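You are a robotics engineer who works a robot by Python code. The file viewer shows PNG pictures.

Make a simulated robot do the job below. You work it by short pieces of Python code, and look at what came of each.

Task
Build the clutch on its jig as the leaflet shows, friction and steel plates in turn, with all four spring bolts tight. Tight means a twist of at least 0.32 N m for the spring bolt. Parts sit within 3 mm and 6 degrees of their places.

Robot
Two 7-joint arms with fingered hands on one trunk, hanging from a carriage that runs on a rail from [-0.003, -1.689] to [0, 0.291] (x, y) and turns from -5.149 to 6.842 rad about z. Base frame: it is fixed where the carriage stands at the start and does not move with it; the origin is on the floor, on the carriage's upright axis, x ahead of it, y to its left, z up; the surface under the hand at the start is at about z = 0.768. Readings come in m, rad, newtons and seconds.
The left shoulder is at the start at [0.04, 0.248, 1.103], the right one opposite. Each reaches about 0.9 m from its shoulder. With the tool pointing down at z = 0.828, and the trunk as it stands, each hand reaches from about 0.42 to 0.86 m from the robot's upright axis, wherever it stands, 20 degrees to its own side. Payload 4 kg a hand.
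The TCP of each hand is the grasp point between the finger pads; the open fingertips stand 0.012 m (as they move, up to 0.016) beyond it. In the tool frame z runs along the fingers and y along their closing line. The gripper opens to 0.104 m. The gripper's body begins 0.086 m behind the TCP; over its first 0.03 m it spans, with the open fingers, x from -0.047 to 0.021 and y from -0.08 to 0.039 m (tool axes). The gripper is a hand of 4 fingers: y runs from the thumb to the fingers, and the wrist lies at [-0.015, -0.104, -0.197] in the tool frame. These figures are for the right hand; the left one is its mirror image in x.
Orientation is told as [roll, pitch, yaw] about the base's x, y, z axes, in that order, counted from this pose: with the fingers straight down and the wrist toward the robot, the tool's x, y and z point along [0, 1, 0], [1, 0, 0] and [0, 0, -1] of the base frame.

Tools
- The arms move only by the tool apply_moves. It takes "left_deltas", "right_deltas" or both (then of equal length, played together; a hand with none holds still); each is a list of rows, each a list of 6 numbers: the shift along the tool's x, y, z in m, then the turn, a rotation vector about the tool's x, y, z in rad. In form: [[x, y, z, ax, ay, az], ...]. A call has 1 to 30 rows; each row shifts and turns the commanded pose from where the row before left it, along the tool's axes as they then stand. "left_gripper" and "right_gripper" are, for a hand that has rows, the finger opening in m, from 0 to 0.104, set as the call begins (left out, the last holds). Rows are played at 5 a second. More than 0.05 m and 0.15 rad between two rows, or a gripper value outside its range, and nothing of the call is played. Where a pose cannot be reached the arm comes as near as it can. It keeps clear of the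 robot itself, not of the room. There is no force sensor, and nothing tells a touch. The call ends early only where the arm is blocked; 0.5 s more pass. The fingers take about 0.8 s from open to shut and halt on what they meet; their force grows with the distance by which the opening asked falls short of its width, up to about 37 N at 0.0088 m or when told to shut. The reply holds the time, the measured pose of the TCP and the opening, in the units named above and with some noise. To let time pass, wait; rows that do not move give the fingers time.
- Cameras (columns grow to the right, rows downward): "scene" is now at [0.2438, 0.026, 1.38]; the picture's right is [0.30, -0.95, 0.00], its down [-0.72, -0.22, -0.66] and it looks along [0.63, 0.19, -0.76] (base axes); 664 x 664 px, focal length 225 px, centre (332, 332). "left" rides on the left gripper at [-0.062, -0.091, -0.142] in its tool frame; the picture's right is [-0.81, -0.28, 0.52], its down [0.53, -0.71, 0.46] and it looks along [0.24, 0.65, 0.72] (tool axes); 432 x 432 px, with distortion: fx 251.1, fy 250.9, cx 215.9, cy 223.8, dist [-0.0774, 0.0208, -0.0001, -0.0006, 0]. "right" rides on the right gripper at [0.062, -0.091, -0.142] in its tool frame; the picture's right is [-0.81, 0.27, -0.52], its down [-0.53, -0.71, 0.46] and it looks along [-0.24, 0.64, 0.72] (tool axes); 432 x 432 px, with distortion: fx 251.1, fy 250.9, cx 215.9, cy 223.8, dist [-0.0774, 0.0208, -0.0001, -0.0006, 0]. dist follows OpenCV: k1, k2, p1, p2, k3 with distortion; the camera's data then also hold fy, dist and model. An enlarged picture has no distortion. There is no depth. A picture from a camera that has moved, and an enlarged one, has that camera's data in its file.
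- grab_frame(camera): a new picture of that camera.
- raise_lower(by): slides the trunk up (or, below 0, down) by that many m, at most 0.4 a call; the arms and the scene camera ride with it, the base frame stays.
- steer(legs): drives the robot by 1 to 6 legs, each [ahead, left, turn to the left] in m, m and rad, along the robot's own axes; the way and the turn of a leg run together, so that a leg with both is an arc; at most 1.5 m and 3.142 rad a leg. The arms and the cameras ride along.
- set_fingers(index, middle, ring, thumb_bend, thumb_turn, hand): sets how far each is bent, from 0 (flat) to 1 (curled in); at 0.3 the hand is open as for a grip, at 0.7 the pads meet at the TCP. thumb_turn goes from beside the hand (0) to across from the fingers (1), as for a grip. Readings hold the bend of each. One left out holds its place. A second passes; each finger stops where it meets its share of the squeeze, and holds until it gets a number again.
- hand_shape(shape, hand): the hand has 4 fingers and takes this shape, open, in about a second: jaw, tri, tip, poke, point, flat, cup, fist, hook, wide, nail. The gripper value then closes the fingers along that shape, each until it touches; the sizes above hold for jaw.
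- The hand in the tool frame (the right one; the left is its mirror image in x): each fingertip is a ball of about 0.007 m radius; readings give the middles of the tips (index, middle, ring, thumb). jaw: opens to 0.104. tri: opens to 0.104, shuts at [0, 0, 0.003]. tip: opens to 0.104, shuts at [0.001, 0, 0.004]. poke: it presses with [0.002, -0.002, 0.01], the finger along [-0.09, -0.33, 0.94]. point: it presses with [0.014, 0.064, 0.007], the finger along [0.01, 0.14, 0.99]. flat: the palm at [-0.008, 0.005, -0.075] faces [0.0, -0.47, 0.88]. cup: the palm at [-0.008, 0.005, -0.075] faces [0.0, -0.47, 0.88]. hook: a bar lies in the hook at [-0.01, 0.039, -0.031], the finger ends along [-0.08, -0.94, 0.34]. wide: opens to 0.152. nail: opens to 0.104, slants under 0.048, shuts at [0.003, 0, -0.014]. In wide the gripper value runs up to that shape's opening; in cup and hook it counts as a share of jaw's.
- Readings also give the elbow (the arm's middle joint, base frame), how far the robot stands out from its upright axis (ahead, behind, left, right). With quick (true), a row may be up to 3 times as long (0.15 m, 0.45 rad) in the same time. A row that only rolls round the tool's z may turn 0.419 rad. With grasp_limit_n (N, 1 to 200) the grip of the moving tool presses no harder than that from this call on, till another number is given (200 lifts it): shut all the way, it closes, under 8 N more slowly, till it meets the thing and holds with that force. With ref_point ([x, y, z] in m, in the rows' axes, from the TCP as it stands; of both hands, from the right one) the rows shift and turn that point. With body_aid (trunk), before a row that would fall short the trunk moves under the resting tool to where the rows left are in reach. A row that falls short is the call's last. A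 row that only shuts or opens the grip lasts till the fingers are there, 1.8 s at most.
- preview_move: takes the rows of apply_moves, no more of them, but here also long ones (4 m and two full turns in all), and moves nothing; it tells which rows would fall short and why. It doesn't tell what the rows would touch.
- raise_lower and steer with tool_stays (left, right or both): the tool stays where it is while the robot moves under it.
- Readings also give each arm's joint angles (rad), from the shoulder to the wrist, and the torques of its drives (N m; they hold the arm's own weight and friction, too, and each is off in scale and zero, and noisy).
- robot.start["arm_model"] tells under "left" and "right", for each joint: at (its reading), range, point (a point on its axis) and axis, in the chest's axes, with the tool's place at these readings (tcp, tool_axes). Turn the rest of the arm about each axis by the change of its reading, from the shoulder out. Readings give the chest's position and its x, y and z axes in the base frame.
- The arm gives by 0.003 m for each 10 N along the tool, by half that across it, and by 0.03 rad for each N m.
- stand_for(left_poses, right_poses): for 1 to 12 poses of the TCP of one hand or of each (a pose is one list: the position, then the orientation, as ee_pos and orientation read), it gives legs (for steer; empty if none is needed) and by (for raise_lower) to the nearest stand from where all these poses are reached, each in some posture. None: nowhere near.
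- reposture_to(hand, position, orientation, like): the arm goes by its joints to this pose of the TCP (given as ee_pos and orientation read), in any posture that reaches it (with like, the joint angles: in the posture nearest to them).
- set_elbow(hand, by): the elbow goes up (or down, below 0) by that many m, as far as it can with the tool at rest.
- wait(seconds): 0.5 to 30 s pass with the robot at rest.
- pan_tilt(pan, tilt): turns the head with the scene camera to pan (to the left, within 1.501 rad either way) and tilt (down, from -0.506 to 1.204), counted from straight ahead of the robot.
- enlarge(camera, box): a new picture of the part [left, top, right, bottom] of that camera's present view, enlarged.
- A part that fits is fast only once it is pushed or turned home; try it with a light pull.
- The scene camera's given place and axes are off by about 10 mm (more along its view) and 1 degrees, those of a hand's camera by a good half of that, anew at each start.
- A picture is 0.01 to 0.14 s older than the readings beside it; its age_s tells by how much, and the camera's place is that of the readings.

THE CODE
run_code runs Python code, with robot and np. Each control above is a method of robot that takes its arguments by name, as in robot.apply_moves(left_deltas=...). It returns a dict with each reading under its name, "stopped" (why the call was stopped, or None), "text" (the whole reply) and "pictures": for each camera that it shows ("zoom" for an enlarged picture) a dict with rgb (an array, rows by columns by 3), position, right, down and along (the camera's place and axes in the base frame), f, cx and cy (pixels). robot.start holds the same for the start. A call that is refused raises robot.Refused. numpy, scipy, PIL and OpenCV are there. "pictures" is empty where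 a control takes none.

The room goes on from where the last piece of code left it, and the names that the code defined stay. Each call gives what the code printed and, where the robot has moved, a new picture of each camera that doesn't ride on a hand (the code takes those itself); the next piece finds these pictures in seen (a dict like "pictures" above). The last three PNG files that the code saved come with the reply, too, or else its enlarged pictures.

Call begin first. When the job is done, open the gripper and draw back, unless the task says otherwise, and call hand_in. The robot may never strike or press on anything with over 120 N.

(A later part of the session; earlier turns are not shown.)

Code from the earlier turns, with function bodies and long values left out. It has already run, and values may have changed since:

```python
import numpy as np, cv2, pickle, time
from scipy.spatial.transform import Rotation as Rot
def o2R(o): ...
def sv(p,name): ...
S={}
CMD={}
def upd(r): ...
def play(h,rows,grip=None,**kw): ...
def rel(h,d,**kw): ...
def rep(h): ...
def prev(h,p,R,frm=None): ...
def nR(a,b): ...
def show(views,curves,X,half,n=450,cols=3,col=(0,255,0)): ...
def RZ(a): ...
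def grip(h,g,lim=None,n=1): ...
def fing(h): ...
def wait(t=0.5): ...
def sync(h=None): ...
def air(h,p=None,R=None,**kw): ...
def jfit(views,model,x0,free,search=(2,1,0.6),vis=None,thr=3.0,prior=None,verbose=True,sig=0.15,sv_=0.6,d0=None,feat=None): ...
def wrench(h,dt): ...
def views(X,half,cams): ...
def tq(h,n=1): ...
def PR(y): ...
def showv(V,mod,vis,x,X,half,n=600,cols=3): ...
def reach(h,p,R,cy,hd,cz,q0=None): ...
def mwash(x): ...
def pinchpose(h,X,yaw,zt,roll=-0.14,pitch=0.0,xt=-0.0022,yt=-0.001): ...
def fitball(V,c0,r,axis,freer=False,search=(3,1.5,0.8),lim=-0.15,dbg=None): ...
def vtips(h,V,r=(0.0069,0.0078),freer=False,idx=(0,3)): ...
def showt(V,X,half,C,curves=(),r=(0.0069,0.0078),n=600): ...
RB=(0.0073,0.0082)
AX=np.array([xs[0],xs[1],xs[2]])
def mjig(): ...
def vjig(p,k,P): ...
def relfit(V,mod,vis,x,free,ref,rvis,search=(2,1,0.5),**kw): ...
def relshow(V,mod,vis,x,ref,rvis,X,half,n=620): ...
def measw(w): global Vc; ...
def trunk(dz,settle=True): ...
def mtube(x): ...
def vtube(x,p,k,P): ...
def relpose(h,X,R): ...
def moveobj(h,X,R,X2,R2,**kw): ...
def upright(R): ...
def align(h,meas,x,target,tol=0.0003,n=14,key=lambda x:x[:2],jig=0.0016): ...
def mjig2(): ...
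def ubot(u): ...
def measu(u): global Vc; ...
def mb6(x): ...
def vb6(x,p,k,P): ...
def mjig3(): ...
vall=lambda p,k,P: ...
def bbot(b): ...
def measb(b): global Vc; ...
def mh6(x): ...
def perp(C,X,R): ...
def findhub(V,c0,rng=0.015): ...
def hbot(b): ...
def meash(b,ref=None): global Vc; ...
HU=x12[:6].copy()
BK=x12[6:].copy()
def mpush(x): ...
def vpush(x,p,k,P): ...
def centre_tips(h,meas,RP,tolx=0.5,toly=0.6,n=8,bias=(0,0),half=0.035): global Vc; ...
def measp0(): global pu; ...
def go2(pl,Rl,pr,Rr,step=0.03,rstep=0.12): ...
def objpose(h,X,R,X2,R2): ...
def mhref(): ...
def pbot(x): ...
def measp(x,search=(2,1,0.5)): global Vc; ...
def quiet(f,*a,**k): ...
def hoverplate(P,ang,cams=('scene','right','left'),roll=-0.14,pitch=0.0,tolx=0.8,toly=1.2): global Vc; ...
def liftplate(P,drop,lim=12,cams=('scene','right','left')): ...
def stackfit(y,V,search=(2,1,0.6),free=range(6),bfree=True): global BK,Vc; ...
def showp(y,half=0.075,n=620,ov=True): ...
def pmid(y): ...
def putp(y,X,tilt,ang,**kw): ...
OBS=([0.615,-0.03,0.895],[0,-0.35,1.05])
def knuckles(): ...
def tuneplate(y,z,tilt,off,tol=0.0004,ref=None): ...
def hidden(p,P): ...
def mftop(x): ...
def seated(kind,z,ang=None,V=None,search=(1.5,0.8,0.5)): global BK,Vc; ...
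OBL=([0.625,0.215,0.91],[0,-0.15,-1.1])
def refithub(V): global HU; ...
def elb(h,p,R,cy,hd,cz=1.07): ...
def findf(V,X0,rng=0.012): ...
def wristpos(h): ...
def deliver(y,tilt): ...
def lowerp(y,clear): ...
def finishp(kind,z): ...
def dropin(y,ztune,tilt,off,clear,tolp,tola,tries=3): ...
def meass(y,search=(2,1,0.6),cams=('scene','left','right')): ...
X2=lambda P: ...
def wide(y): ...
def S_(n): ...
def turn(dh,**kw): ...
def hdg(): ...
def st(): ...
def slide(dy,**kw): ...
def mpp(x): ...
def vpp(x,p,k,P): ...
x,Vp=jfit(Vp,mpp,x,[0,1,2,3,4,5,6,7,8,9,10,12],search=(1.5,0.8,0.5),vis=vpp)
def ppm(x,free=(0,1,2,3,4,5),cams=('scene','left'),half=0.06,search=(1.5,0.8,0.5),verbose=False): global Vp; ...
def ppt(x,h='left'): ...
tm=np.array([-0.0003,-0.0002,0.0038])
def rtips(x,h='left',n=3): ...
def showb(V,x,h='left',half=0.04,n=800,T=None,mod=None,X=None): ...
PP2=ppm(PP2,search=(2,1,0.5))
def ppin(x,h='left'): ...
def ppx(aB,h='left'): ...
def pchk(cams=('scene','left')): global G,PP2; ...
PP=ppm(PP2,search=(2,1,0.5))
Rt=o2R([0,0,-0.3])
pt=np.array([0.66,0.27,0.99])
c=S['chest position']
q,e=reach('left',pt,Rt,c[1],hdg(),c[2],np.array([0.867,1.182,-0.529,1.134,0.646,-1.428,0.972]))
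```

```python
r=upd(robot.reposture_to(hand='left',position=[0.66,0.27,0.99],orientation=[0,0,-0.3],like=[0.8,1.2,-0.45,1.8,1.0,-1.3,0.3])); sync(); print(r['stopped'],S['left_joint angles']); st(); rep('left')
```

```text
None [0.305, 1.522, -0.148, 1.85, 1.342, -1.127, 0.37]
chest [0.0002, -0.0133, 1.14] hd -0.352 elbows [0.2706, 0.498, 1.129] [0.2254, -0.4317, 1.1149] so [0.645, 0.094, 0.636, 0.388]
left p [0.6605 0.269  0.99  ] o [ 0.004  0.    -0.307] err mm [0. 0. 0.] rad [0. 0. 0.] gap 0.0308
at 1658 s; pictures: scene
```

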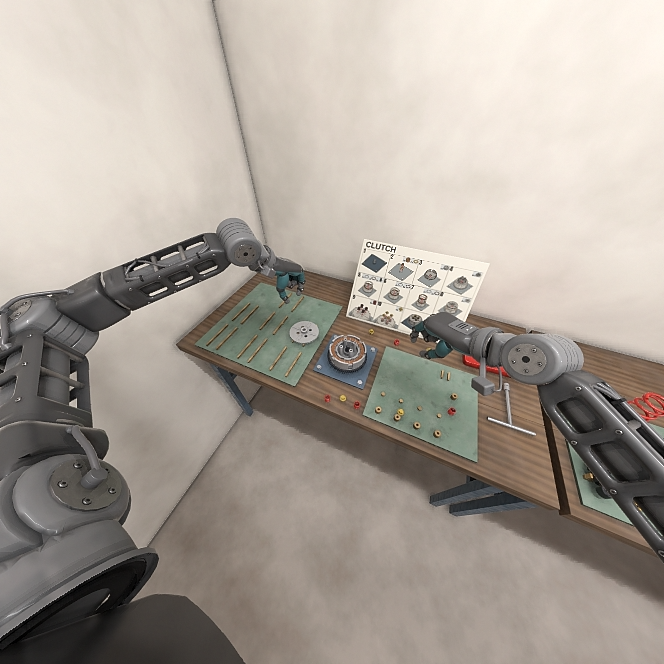

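```python
turn(0.13); trunk(1.085-S['chest position'][2]); sync(); upd(robot.pan_tilt(pan=0.7,tilt=0.85))
PP[3:5]=0; Rp=o2R([0.03,0,PP[5]+np.pi/4])
air('left',PP[:3]+[0,0,0.035]-Rp@tm,Rp); st(); print(S['left_joint angles'])
air('right',[0.66,0.09,0.91],[0,-0.4,1.1]); wait()
PP=ppm(PP,cams=('scene','left','right'),search=(2,1,0.5)); print(PP[:6].round(4),jfit.inl,(jfit.D*1000).round(1).tolist()); T=ppt(PP)
sv(showb(Vp,PP,half=0.06,n=620,mod=mpp),'a.png')
```

```text
chest [0.0008, -0.0145, 1.1396] hd -0.224 elbows [0.1991, 0.5281, 1.1301] [0.2786, -0.4022, 1.1132] so [0.645, 0.094, 0.635, 0.389]
left p [0.707  0.2758 0.8212] o [ 0.03   0.001 -0.829] err mm [ 0.5 -0.6 -0.3] rad [ 0.001  0.001 -0.004] gap 0.0308
chest [0.0005, -0.0134, 1.0877] hd -0.224 elbows [0.3034, 0.4288, 0.9523] [0.2787, -0.399, 1.0578] so [0.677, 0.094, 0.581, 0.389]
[0.724, 0.918, -0.424, 1.328, 1.311, -1.248, -0.574]
right p [0.6608 0.0905 0.9091] o [ 0.002 -0.398  1.102] err mm [ 0.8  0.5 -0.9] rad [-0.001  0.003  0.003] gap 0.0217
[ 0.7059  0.2762  0.7827  0.002  -0.0025 -1.6117] 0.9440914866581956 [[-0.1, -0.1, 0.0], [0.7, 0.2, 0.2], [-0.2, 0.3, -0.2]]
tip 0 [0.7218 0.2606 0.8173] d tool mm [ 0.5  0.6 -0.8] r 0.0073 inl 0.75
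tip 3 [0.6909 0.2945 0.8178] d tool mm [-0.  -0.2  0.1] r 0.0082 inl 0.73
plate [ 0.7059  0.2762  0.7827  0.002  -0.0025 -1.6117] inl 0.94 D [[-0.1, -0.1, 0.0], [0.7, 0.2, 0.2], [-0.2, 0.3, -0.2]]
vis tips rel plate (tool x,y, height) mm [[  2.1  22.2  34.6]
 [  2.4 -23.7  35.1]]
read tips [[  1.5  21.6  33.7]
 [  2.4 -23.5  35.2]]
at 1665 s; pictures: scene, a.png
```

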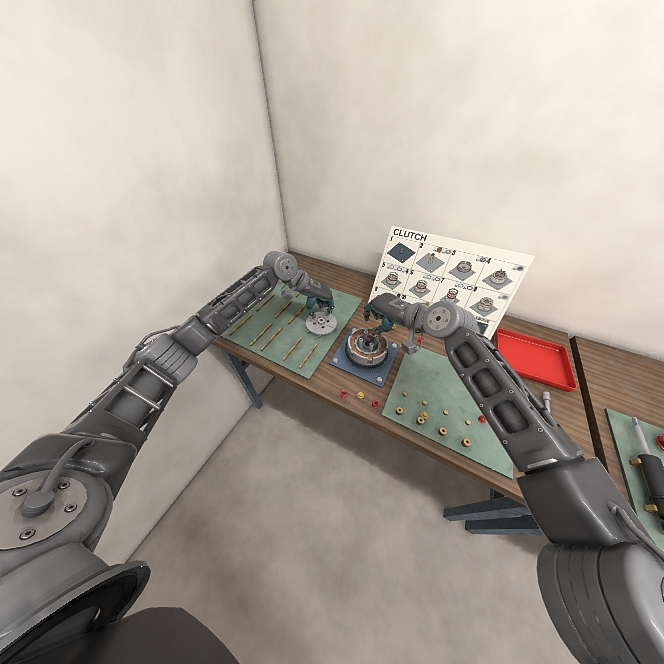

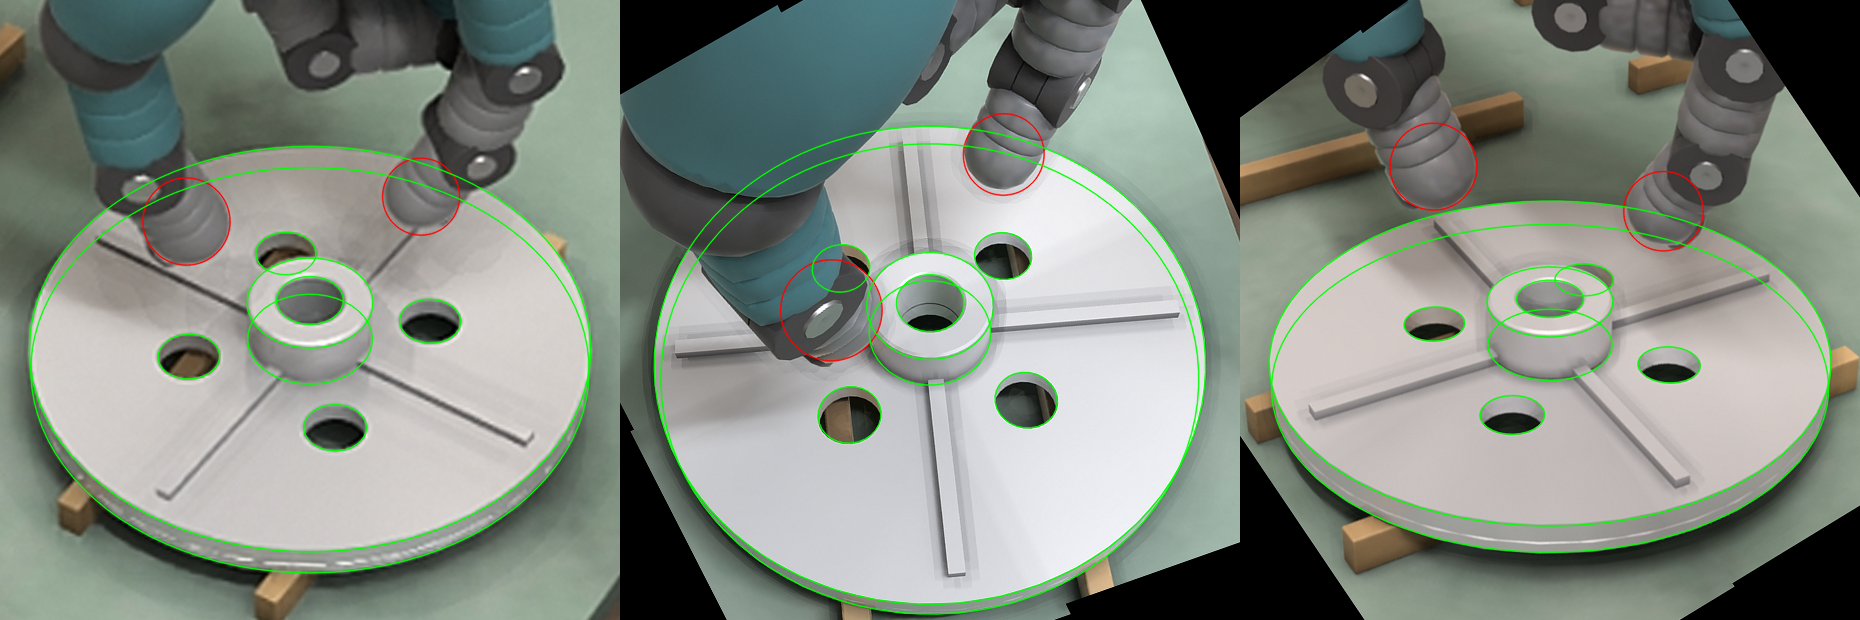

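```python
S_('mb6'); S_('vb6'); S_('hidden'); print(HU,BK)
def ctr(x,ztar,tol=0.45,n=6):
    for i in range(n):
        wait(); x=ppm(x,cams=('scene','left','right'),free=(0,1,2,5)); T=quiet(vtips,'left',Vp,RB); R=CMD['left'][1]
        e=np.r_[(T.mean(0)-x[:3])@R[:,:2]]*1000-[0,-0.4]; hgt=(T[:,2]-x[2])*1000
        e[0]+=(hgt.mean()-7)*0  # vertical descent keeps world xy
        ew=(T.mean(0)[:2]-x[:2]+0.0004*R[:2,1])*1000
        print('tips off world',ew.round(2),'h',hgt.round(1))
        if np.linalg.norm(ew)<tol and abs(hgt.mean()-ztar)<3: break
        rel('left',[-ew[0]/1000,-ew[1]/1000,(ztar-hgt.mean())/1000+(0.0012 if i%2 else -0.0012)*(i>0)],v=False)
    return x,hgt
PP[3:5]=0; PP,hg=ctr(PP,16)
trunk(-(hg.mean()-6.2)/1000); wait(); PP=ppm(PP,cams=('scene','left','right')); T=ppt(PP)
sv(showb(Vp,PP,half=0.035,n=620,T=T),'a.png')
```

```text
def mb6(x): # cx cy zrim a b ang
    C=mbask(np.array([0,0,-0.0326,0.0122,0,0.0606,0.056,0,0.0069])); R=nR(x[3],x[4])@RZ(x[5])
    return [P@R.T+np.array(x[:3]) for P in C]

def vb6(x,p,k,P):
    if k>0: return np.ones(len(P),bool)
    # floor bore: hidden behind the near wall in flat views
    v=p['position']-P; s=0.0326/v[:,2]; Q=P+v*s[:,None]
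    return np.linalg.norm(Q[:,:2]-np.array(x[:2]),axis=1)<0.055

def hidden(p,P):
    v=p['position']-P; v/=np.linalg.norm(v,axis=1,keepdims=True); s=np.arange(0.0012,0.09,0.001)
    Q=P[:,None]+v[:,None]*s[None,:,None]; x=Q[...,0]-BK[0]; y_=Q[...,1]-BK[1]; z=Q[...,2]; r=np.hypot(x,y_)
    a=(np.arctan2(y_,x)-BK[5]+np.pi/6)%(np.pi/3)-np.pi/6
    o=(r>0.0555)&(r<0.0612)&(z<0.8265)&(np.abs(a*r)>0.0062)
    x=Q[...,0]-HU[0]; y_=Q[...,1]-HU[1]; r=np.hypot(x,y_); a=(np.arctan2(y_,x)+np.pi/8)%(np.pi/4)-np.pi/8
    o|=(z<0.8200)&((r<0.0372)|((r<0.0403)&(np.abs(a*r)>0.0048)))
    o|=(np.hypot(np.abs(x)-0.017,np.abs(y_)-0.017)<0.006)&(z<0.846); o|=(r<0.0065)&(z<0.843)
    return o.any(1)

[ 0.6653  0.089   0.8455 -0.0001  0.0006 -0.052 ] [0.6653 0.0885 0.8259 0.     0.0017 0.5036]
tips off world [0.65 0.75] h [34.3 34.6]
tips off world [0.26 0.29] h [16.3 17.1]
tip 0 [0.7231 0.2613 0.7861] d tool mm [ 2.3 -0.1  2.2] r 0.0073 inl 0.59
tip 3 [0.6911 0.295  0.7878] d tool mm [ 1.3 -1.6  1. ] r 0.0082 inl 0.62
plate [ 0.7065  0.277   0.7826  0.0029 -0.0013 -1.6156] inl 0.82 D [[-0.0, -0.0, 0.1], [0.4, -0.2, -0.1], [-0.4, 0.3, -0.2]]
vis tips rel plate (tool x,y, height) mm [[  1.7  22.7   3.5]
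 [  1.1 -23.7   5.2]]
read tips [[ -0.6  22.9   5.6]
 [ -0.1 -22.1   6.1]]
at 1669 s; pictures: scene, a.png
```

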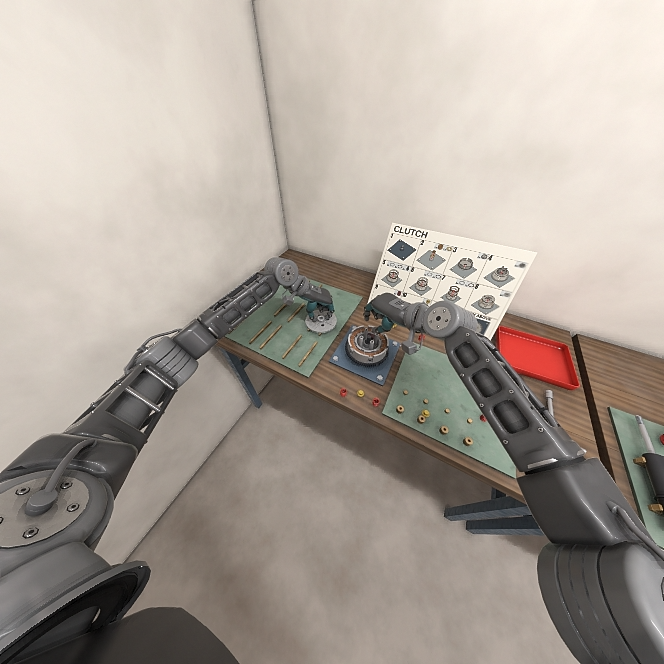

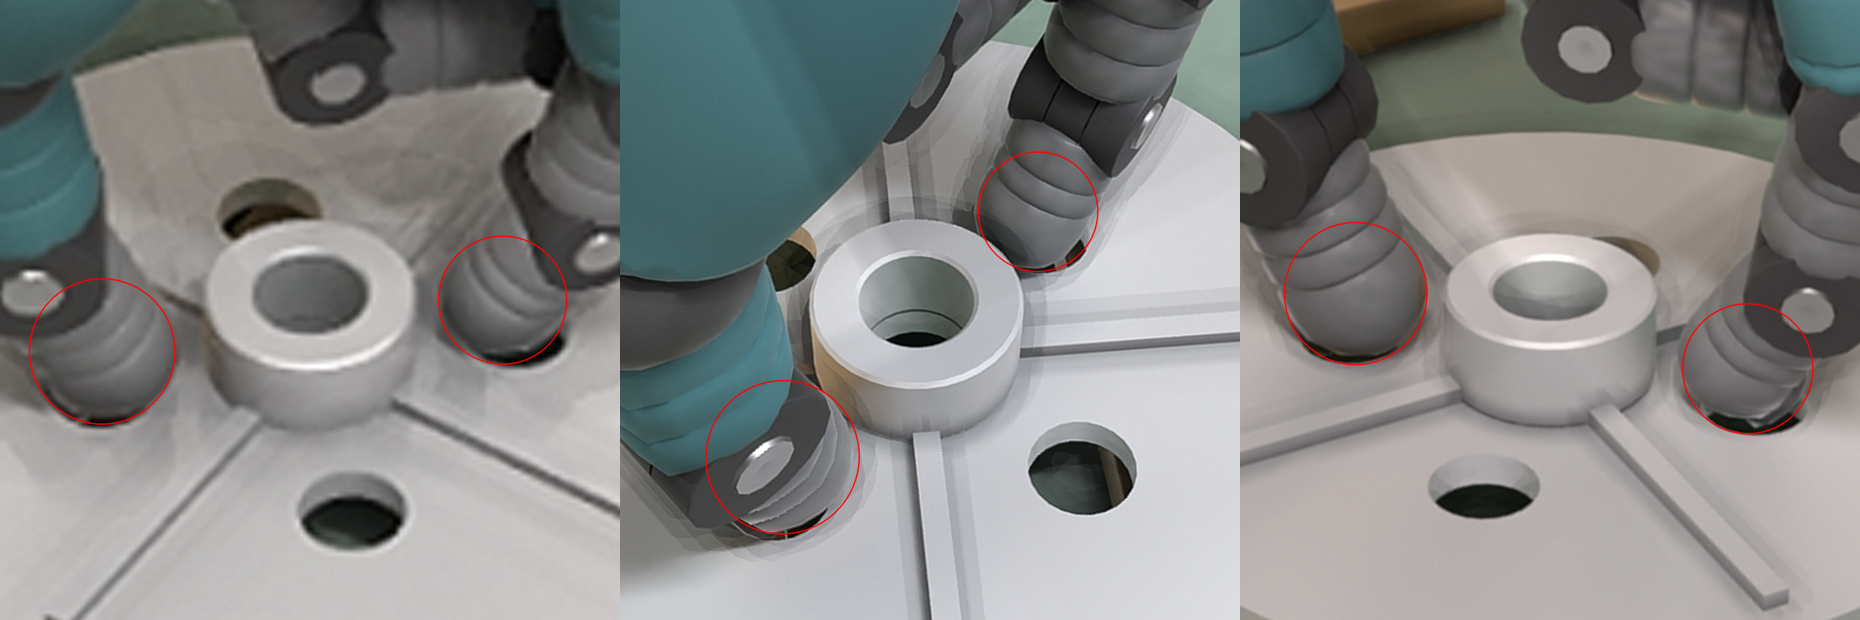

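```python
C3=('scene','left','right')
grip('left',0.0,5.5); wait(); fing('left')
PP2=ppm(PP,cams=C3); print(PP2[:6].round(4),rtips(PP2,n=1).round(1).tolist()); G=ppin(PP2); a=showb(Vp,PP2,half=0.035,n=620,mod=lambda z:[])
trunk(0.006); sync(); pchk(C3); fing('left'); print(rtips(PP2,n=1).round(1).tolist())
sv(np.vstack([a,showb(Vp,PP2,half=0.035,n=620)]),'a.png')
```

```text
left tip gap 0.0199 bend [0.61, 0.98, 0.99, 0.62, 1.0] tips mm [[0.2, 17.9, 3.6], [9.4, -4.0, -54.6], [25.3, -6.2, -61.6], [0.7, -18.1, 2.4]]
[ 0.708   0.2773  0.7827  0.0023 -0.0022 -1.6135] [[-2.3, 18.0, 7.0], [-1.9, -18.0, 8.2]]
[ 0.7079  0.2765  0.7863 -0.0134  0.044  -1.6296] inl 0.89 in tool [ 0.7  1.5 11.3] [ 0.069  0.017 -0.997] gap 0.022 t 1672.3001
left tip gap 0.022 bend [0.61, 0.98, 0.99, 0.62, 1.0] tips mm [[0.2, 17.9, 3.6], [8.1, -3.6, -54.0], [25.0, -5.8, -61.1], [-0.4, -17.0, 2.6]]
[[-1.0, 17.3, 8.2], [-1.6, -17.6, 8.5]]
at 1673 s; pictures: scene, a.png
```

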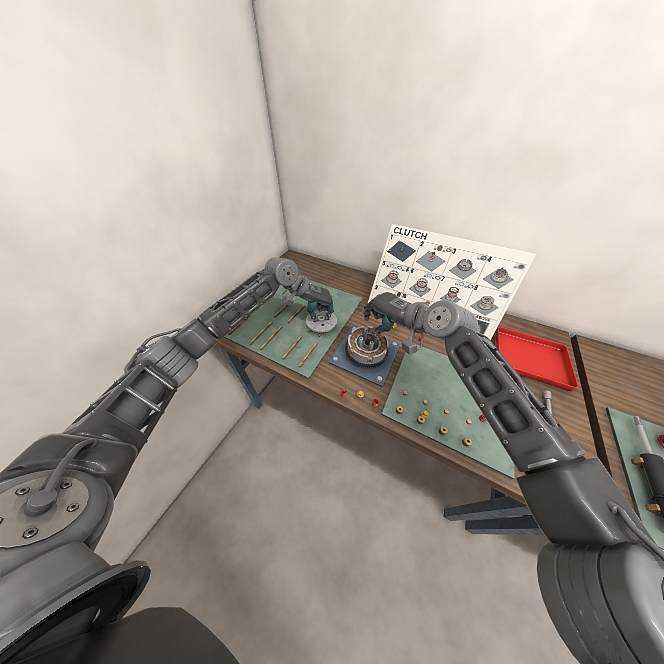

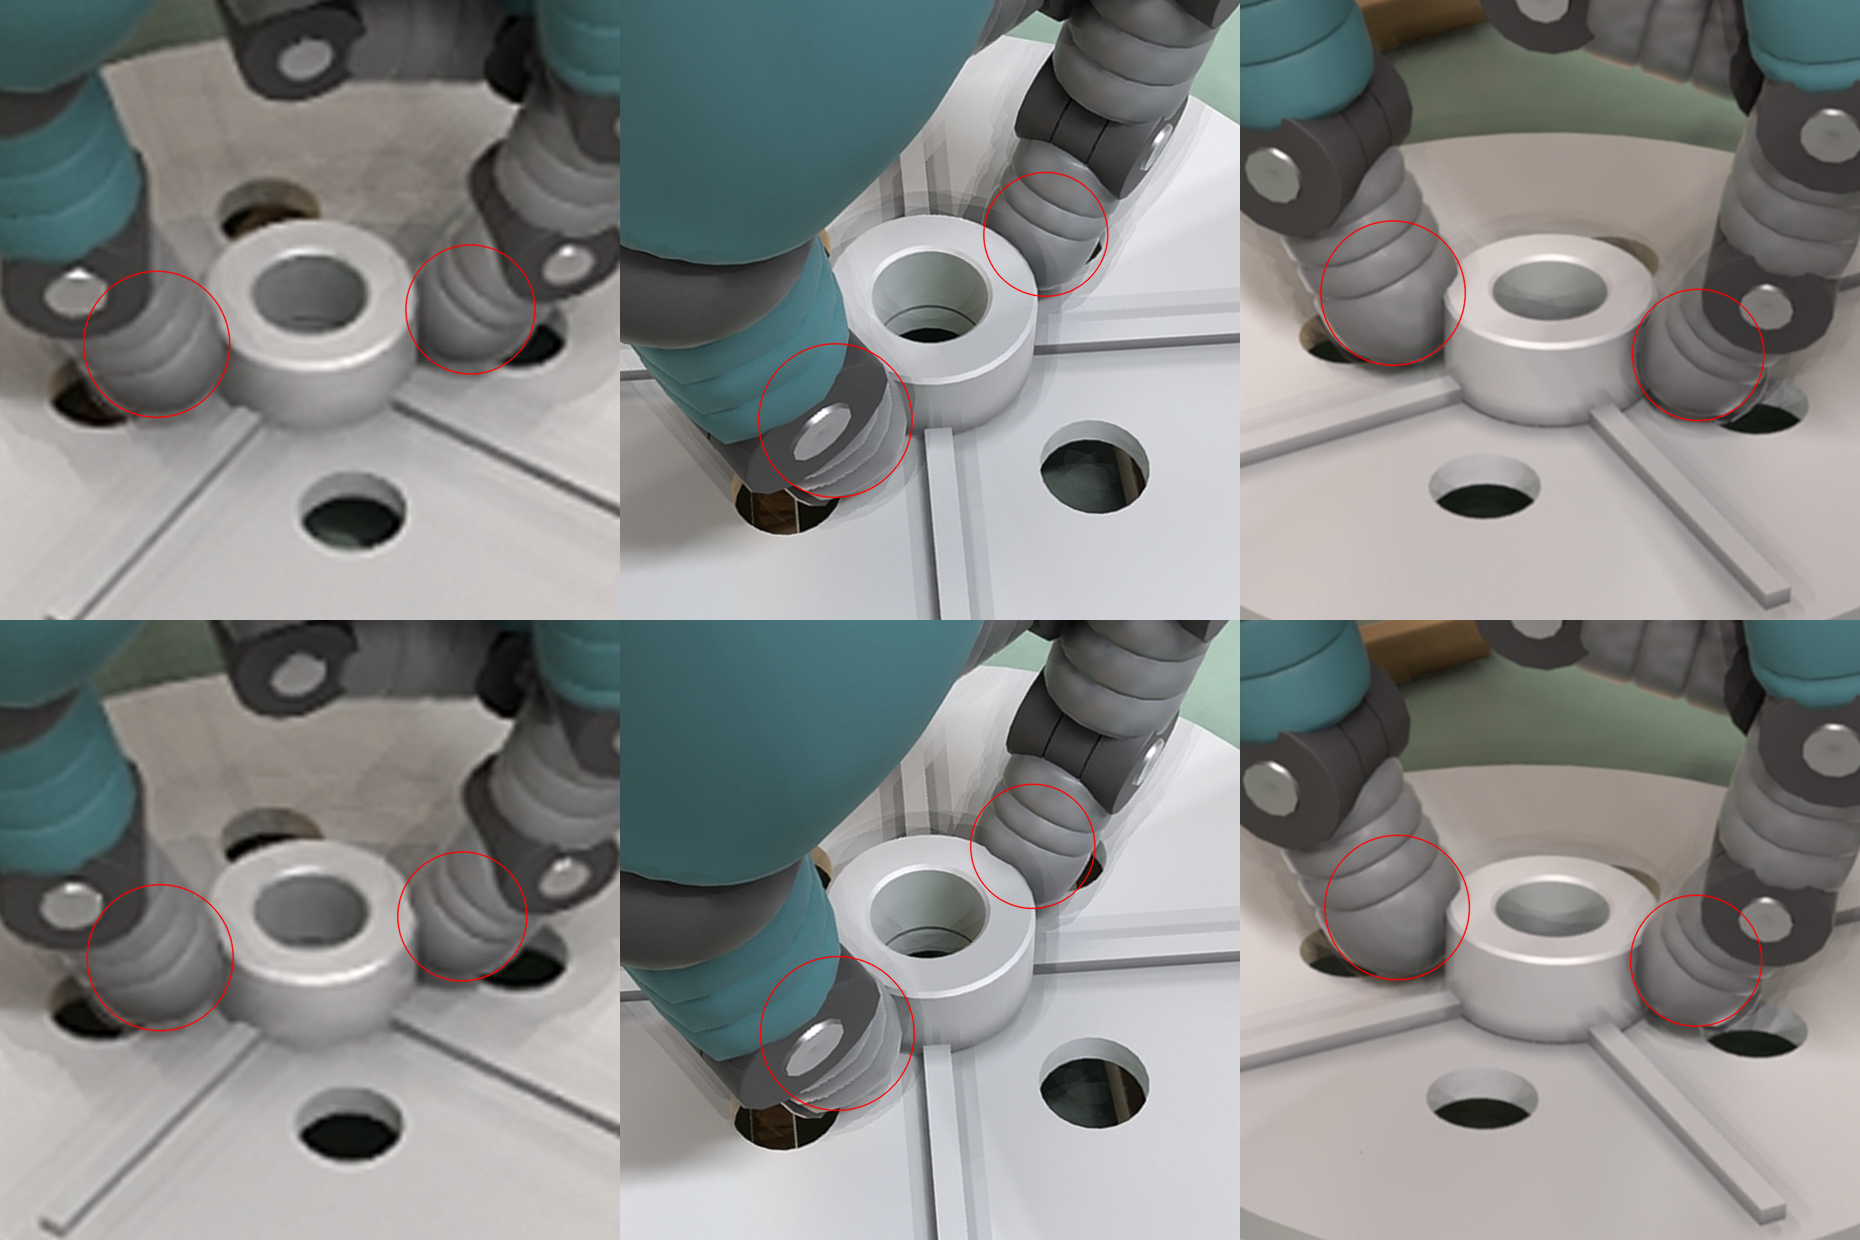

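```python
code='''
def vpp2(x,p,k,P):
    return vpp(x,p,k,P)
def byplate(x,p,P):
    d=nR(x[3],x[4])[:,2]; v=p['position']-P; ok=np.zeros(len(P),bool)
    for off in (0,x[12]):
        c=x[:3]-d*off; s=((c-P)@d)/(v@d); Q=P+v*s[:,None]-c; ok|=(s>0)&(np.linalg.norm(Q,axis=1)<x[6]+0.0012)
    return ok
def ppj(x,search=(2.5,1.2,0.6),free=range(6)):
    global Vp
    V=views([AX[0],AX[1],(x[2]+0.826)/2],0.07,C3); n=len(mpp(x)); ref=mb6(BK)[1:]
    x,Vp=jfit(V,lambda z:mpp(z)+ref,x,free,search=search,vis=lambda z,p,k,P:vpp(z,p,k,P) if k<n else ~byplate(z,p,P),sv_=1.0,verbose=False)
    ppj.da=(x[5]-HU[5]+np.pi/4)%(np.pi/2)-np.pi/4
    print('pp-hub mm',((ppk(x)-HU[:2])*1000).round(2),'z %.4f'%x[2],'tilt',x[3:5].round(3),'dang %.3f'%ppj.da,'inl %.2f'%jfit.inl,'in tool',(ppin(x)[0]*1000).round(1),'gap',S['left_finger_gap'],'t %.0f'%S['time_s'])
    return x
def ppk(x): return (x[:3]-nR(x[3],x[4])[:,2]*0.003)[:2]
def ppshow(x,n=620,half=0.07):
    m=len(mpp(x)); ref=mb6(BK)[1:]
    return showv(Vp,lambda z:mpp(z)+ref,lambda z,p,k,P:vpp(z,p,k,P) if k<m else ~byplate(z,p,P),x,[AX[0],AX[1],0.836],half,n)
'''
open('lib33.py','w').write(code); exec(code)
air('right',OBS[0]+np.array([0,0,0.01]),OBS[1],v=False)
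rel('left',[0,0,0.02],step=0.007,v=False); wait(); pchk(C3); wait(1.5); pchk(C3)
sv(showb(Vp,PP2,half=0.06,n=620,mod=mpp),'a.png')
```

```text
[ 0.7074  0.2766  0.807  -0.0277  0.0706 -1.6196] inl 0.90 in tool [-0.2  1.7 12.3] [ 0.098  0.025 -0.995] gap 0.0202 t 1675.9001
[ 0.7074  0.2766  0.807  -0.0278  0.0707 -1.6199] inl 0.90 in tool [-0.3  1.6 12.3] [ 0.099  0.025 -0.995] gap 0.0202 t 1677.4001
at 1677 s; pictures: scene, a.png
```

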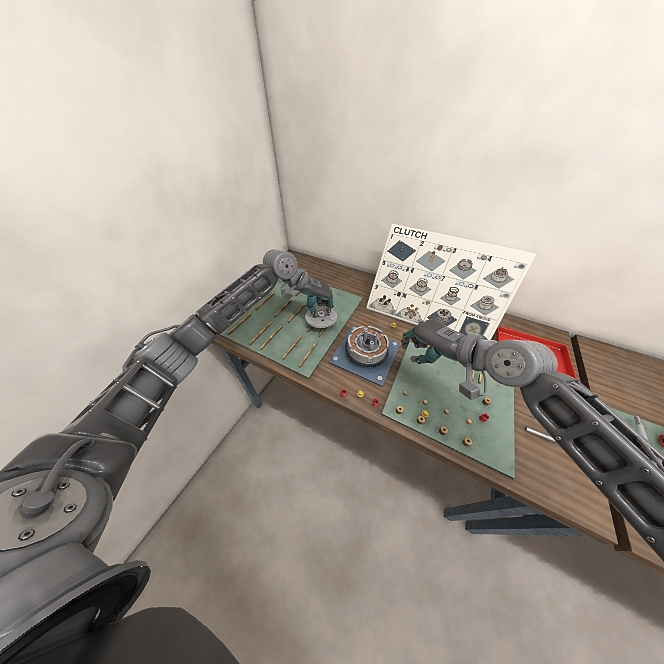

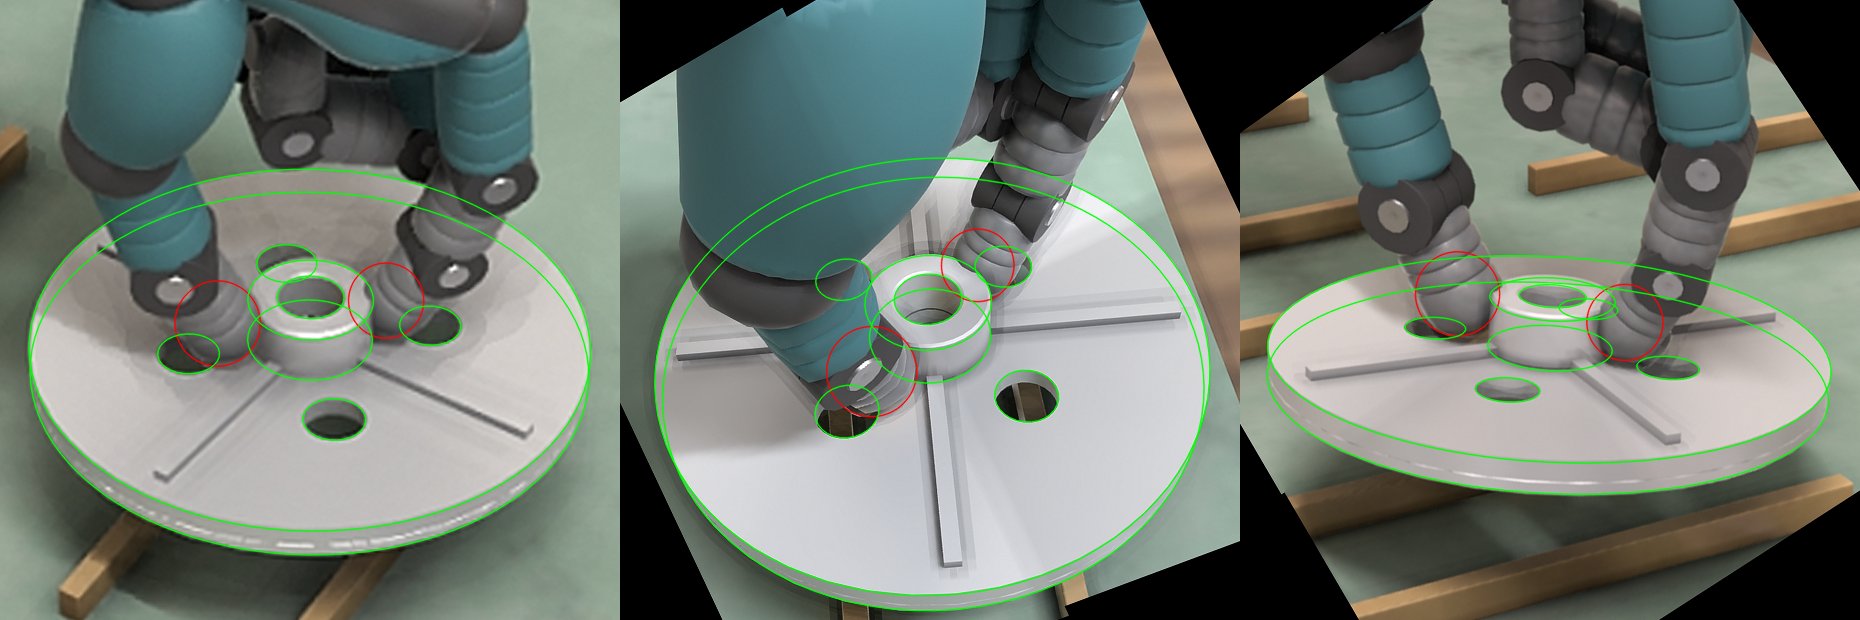

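```python
code='''
def smooth(h,p,R=None,n=10,chk=True):
    p0,Ra=CMD[h]; p=np.array(p,float); R=Ra if R is None else (R if np.ndim(R)==2 else o2R(R))
    if chk:
        t=prev(h,p,R)
        if not t.startswith('every'): raise RuntimeError(t)
    rv=Rot.from_matrix(Ra.T@R).as_rotvec(); s=(1-np.cos(np.pi*np.arange(n+1)/n))/2; rows=[]
    for a,b in zip(s[:-1],s[1:]):
        Rk=Ra@Rot.from_rotvec(rv*a).as_matrix(); rows.append([float(v) for v in np.r_[Rk.T@(p-p0)*(b-a),rv*(b-a)]])
    return play(h,rows)
def smobj(h,X,R,X2,R2,n=8):
    a,B=relpose(h,X,R); Rt=R2@B.T; return smooth(h,np.array(X2)-Rt@a,Rt,n)
'''
open('lib34.py','w').write(code); exec(code)
ang=HU[5]-np.pi/2
smobj('left',PP2[:3],PR(PP2),[0.70,0.265,0.863],RZ(ang),n=9); wait(); pchk(C3)
if abs(PP2[2]-0.863)<0.004:
    smobj('left',PP2[:3],PR(PP2),[HU[0],HU[1],0.861],RZ(ang),n=14); wait(); x=ppx(G); x=ppj(x,(3,1.5,0.6)); sv(ppshow(x),'a.png')
```

```text
[ 0.6995  0.2651  0.8627 -0.006   0.0105 -1.6177] inl 0.87 in tool [-0.5  0.1 12.2] [ 0.11   0.027 -0.994] gap 0.0202 t 1680.2001
pp-hub mm [ 0.33 -1.64] z 0.8612 tilt [ 0.003 -0.002] dang -0.013 inl 0.91 in tool [-0.7  1.8 10.8] gap 0.0202 t 1684
at 1684 s; pictures: scene, a.png
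```

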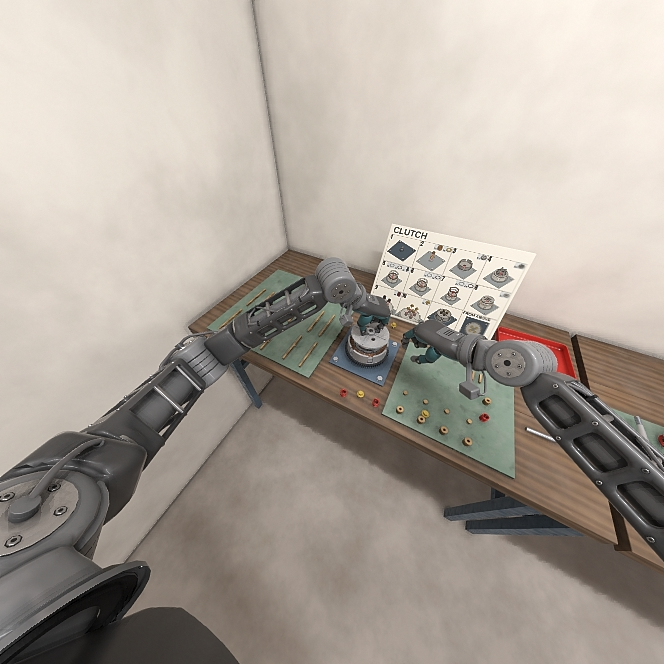

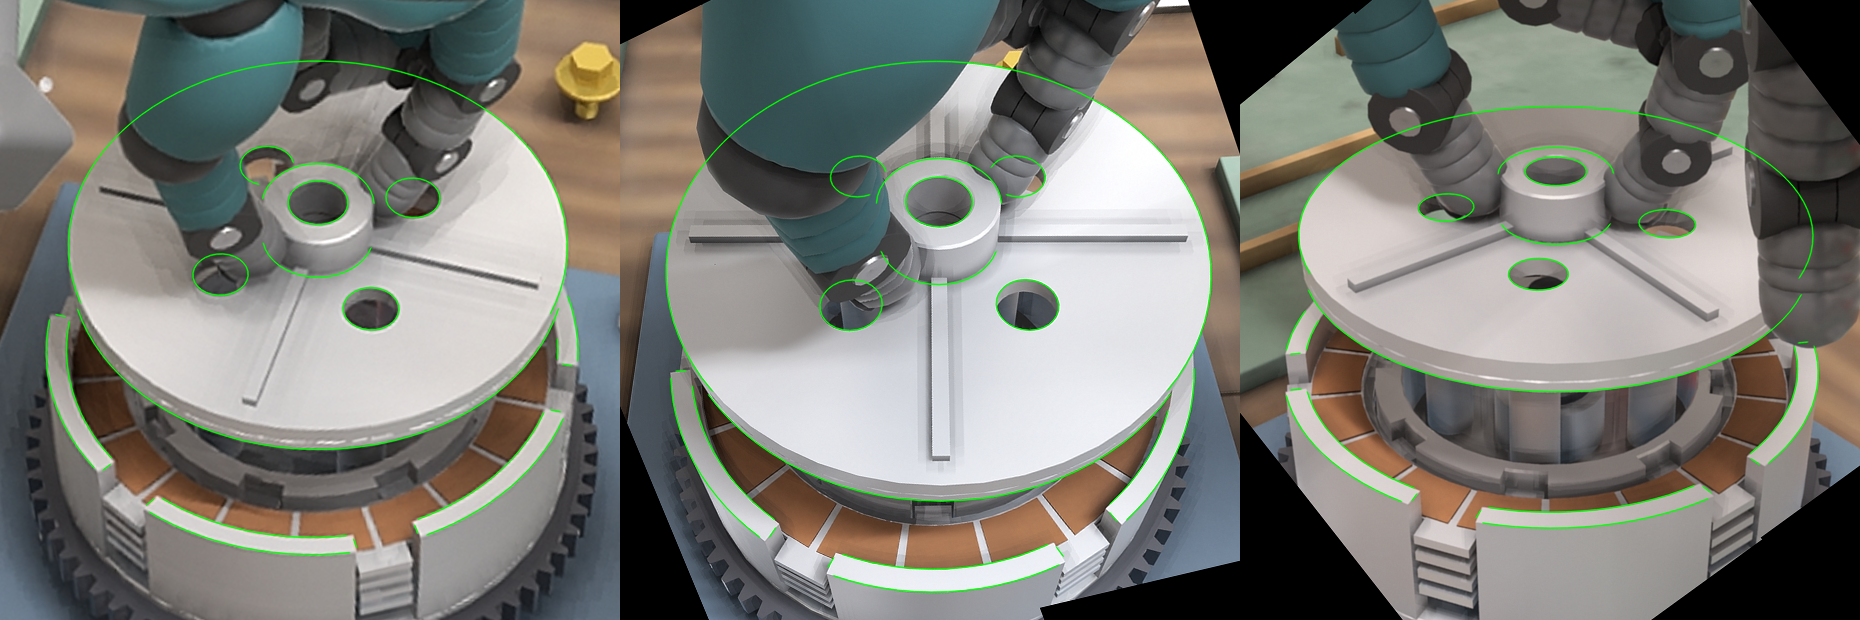

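```python
smobj('left',x[:3],PR(x),[HU[0],HU[1],0.8555],RZ(ang),n=3); wait(); x[:3]=[HU[0],HU[1],0.8555]; x[3:6]=[0,0,ang]; x=ppj(x)
x=align('left',ppj,x,HU[:2],tol=0.0003,key=ppk,jig=0.0015,n=8); sv(ppshow(x),'a.png')
```

```text
pp-hub mm [-0.36  1.09] z 0.8555 tilt [ 0.003 -0.002] dang 0.004 inl 0.92 in tool [ 0.3  0.7 11.6] gap 0.0202 t 1685
pp-hub mm [ 0.08 -0.35] z 0.8569 tilt [ 0.003 -0.002] dang 0.006 inl 0.91 in tool [ 0.2  1.4 11.9] gap 0.0202 t 1687
pp-hub mm [-0.19 -0.19] z 0.8553 tilt [ 0.003 -0.002] dang 0.004 inl 0.91 in tool [ 0.3  0.2 11.5] gap 0.0202 t 1687
aligned after 2 e mm [-0.19 -0.19]
at 1687 s; pictures: scene, a.png
```

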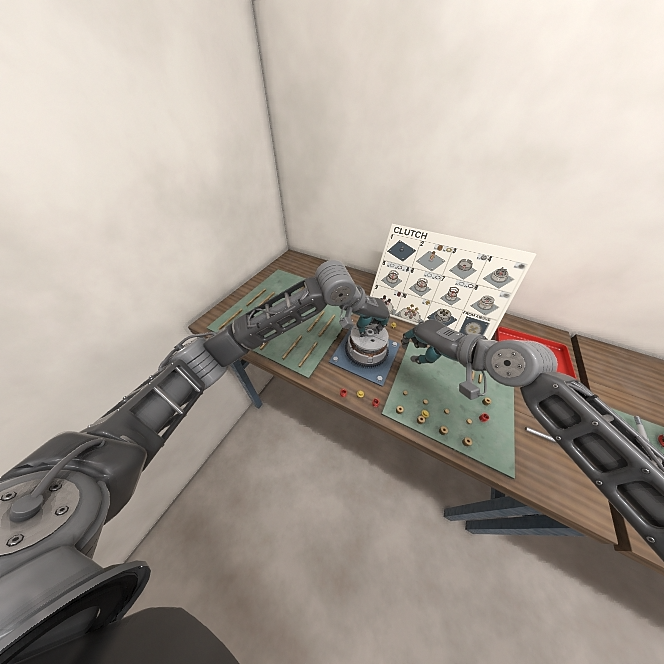

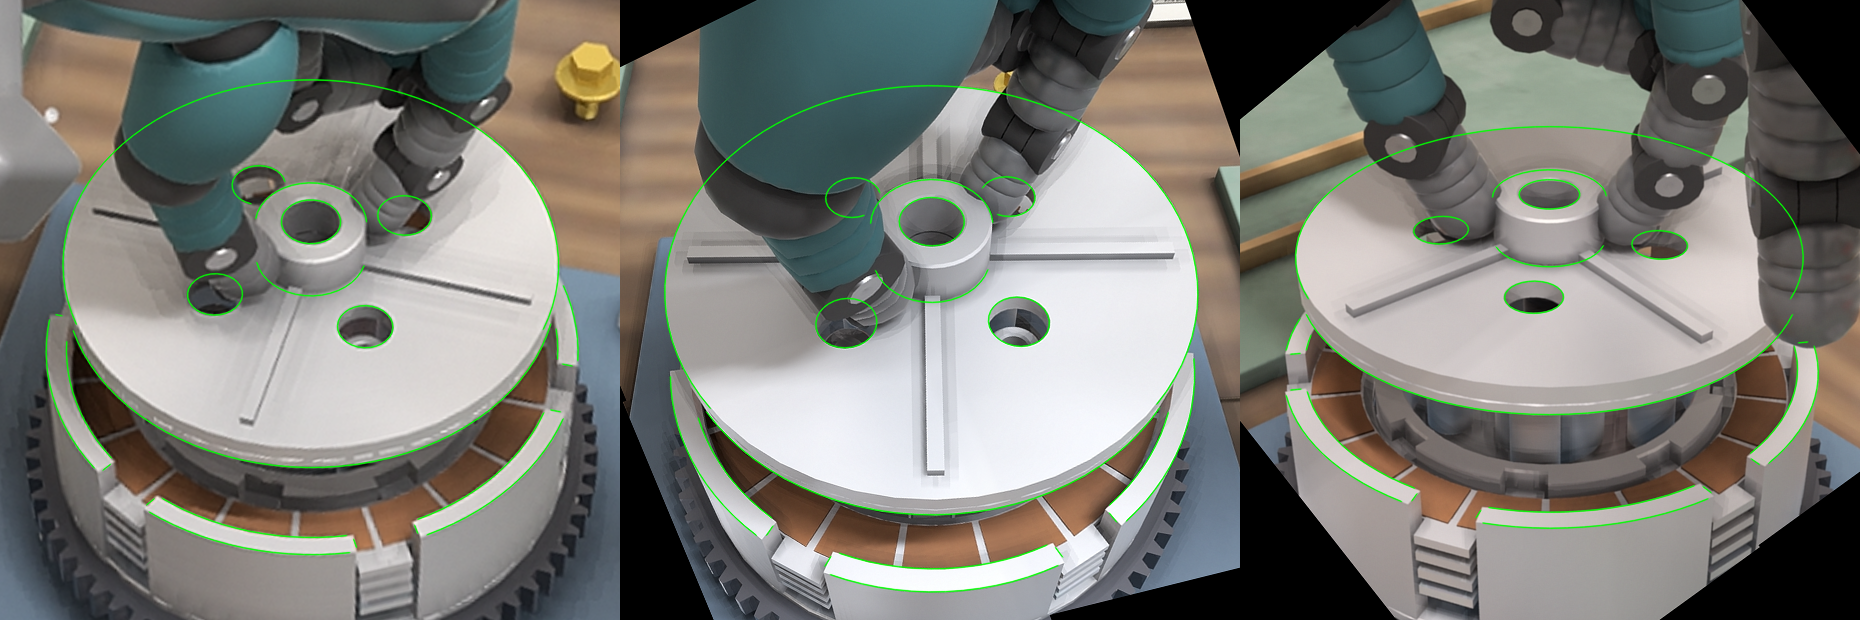

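```python
t0=tq('left',2)
for zt in (0.8505,0.8485,0.8468,0.8455):
    dz=zt-x[2]; trunk(dz); x[2]+=dz; F=wrench('left',tq('left',1)-t0); x=ppj(x); print(F[:3].round(2))
    if F[2]>1.2 or abs(x[2]-zt)>0.0012 or np.abs(x[3:5]).max()>0.03: break
sv(ppshow(x),'a.png'); sv(show(Vp,[],[AX[0],AX[1],0.848],0.04,620),'b.png')
```

```text
pp-hub mm [ 0.28 -0.02] z 0.8509 tilt [ 0.004 -0.002] dang 0.003 inl 0.91 in tool [-0.7  0.6 10.7] gap 0.0202 t 1690
[ 0.09 -0.3  -0.4 ]
pp-hub mm [ 0.16 -0.09] z 0.8479 tilt [ 0.004 -0.002] dang 0.003 inl 0.91 in tool [-0.4  1.4 11.3] gap 0.0202 t 1692
[ 0.1  -0.14 -0.27]
pp-hub mm [ 0.03 -0.01] z 0.8475 tilt [ 0.004 -0.003] dang 0.004 inl 0.91 in tool [-0.3  1.3 10.1] gap 0.0202 t 1693
[ 0.22  0.38 -0.03]
pp-hub mm [ 0.27 -0.45] z 0.8462 tilt [0.006 0.003] dang 0.000 inl 0.91 in tool [ 0.9  1.9 11.8] gap 0.02 t 1695
[ 0.01 -0.78  1.39]
at 1695 s; pictures: scene, a.png, b.png
```

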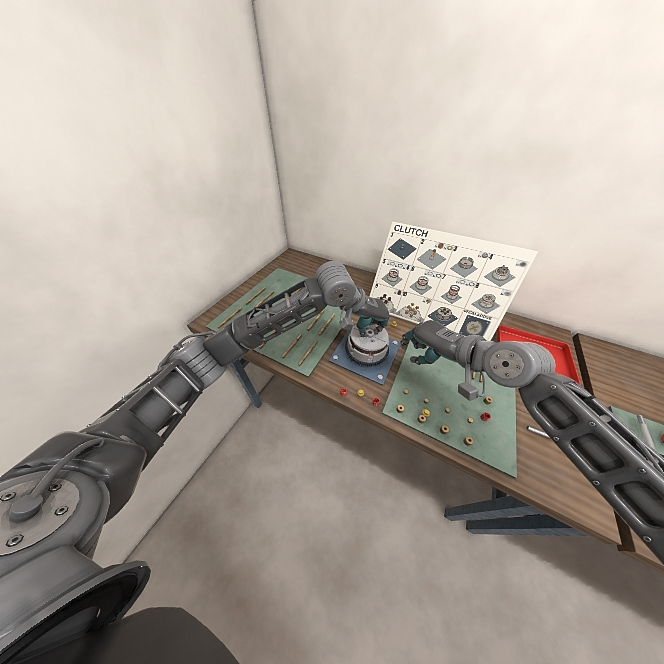

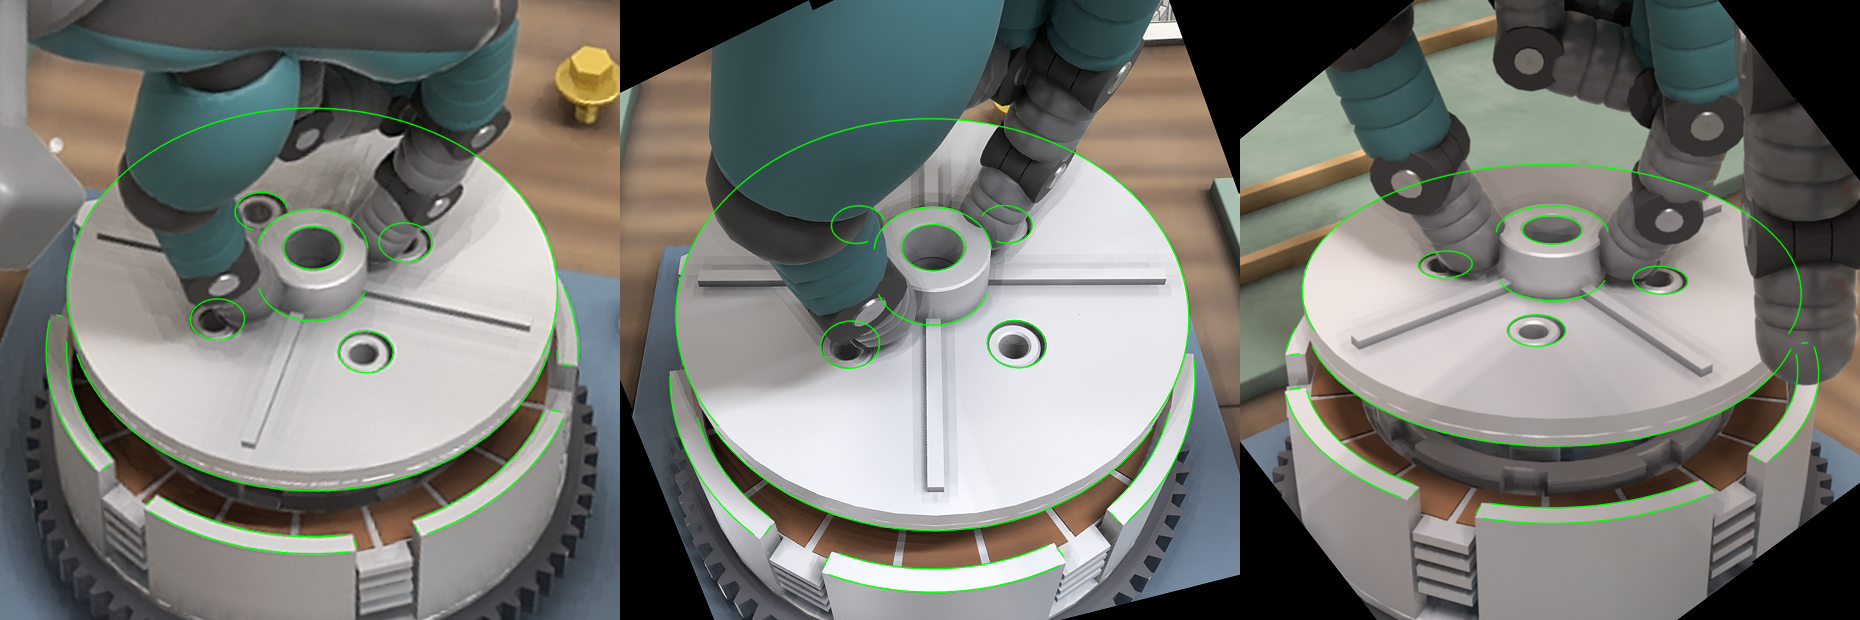

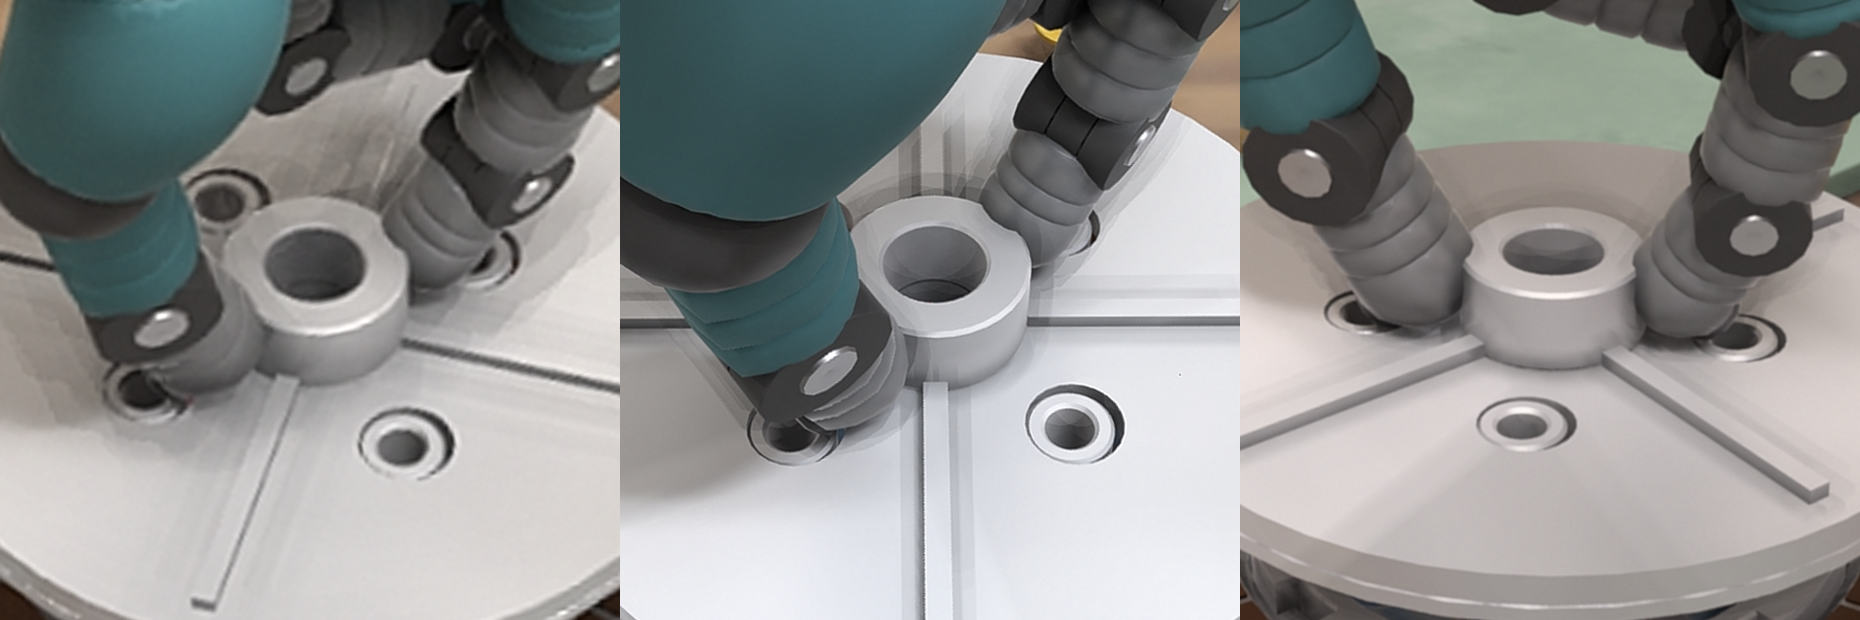

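```python
grip('left',0.029,200); wait(); fing('left'); trunk(0.012); sync(); rel('left',[0,0,0.025],v=False); air('left',OBL[0]+np.array([0,0,0.0]),OBL[1],v=False); wait()
x[2]=0.8247; x[3:5]=0; x=ppj(x); sv(ppshow(x),'a.png'); sv(show(Vp,[],[AX[0],AX[1],0.83],0.07,620),'b.png')
```

```text
left tip gap 0.0262 bend [0.58, 0.99, 1.0, 0.6, 1.0] tips mm [[-0.6, 20.5, 3.8], [7.6, -1.7, -57.3], [25.4, -5.3, -64.1], [-1.5, -19.3, 2.2]]
pp-hub mm [-0.31 -0.44] z 0.8255 tilt [-0.    -0.003] dang 0.001 inl 0.89 in tool [-21.1 116.7 101.6] gap 0.0297 t 1701
at 1701 s; pictures: scene, a.png, b.png
```

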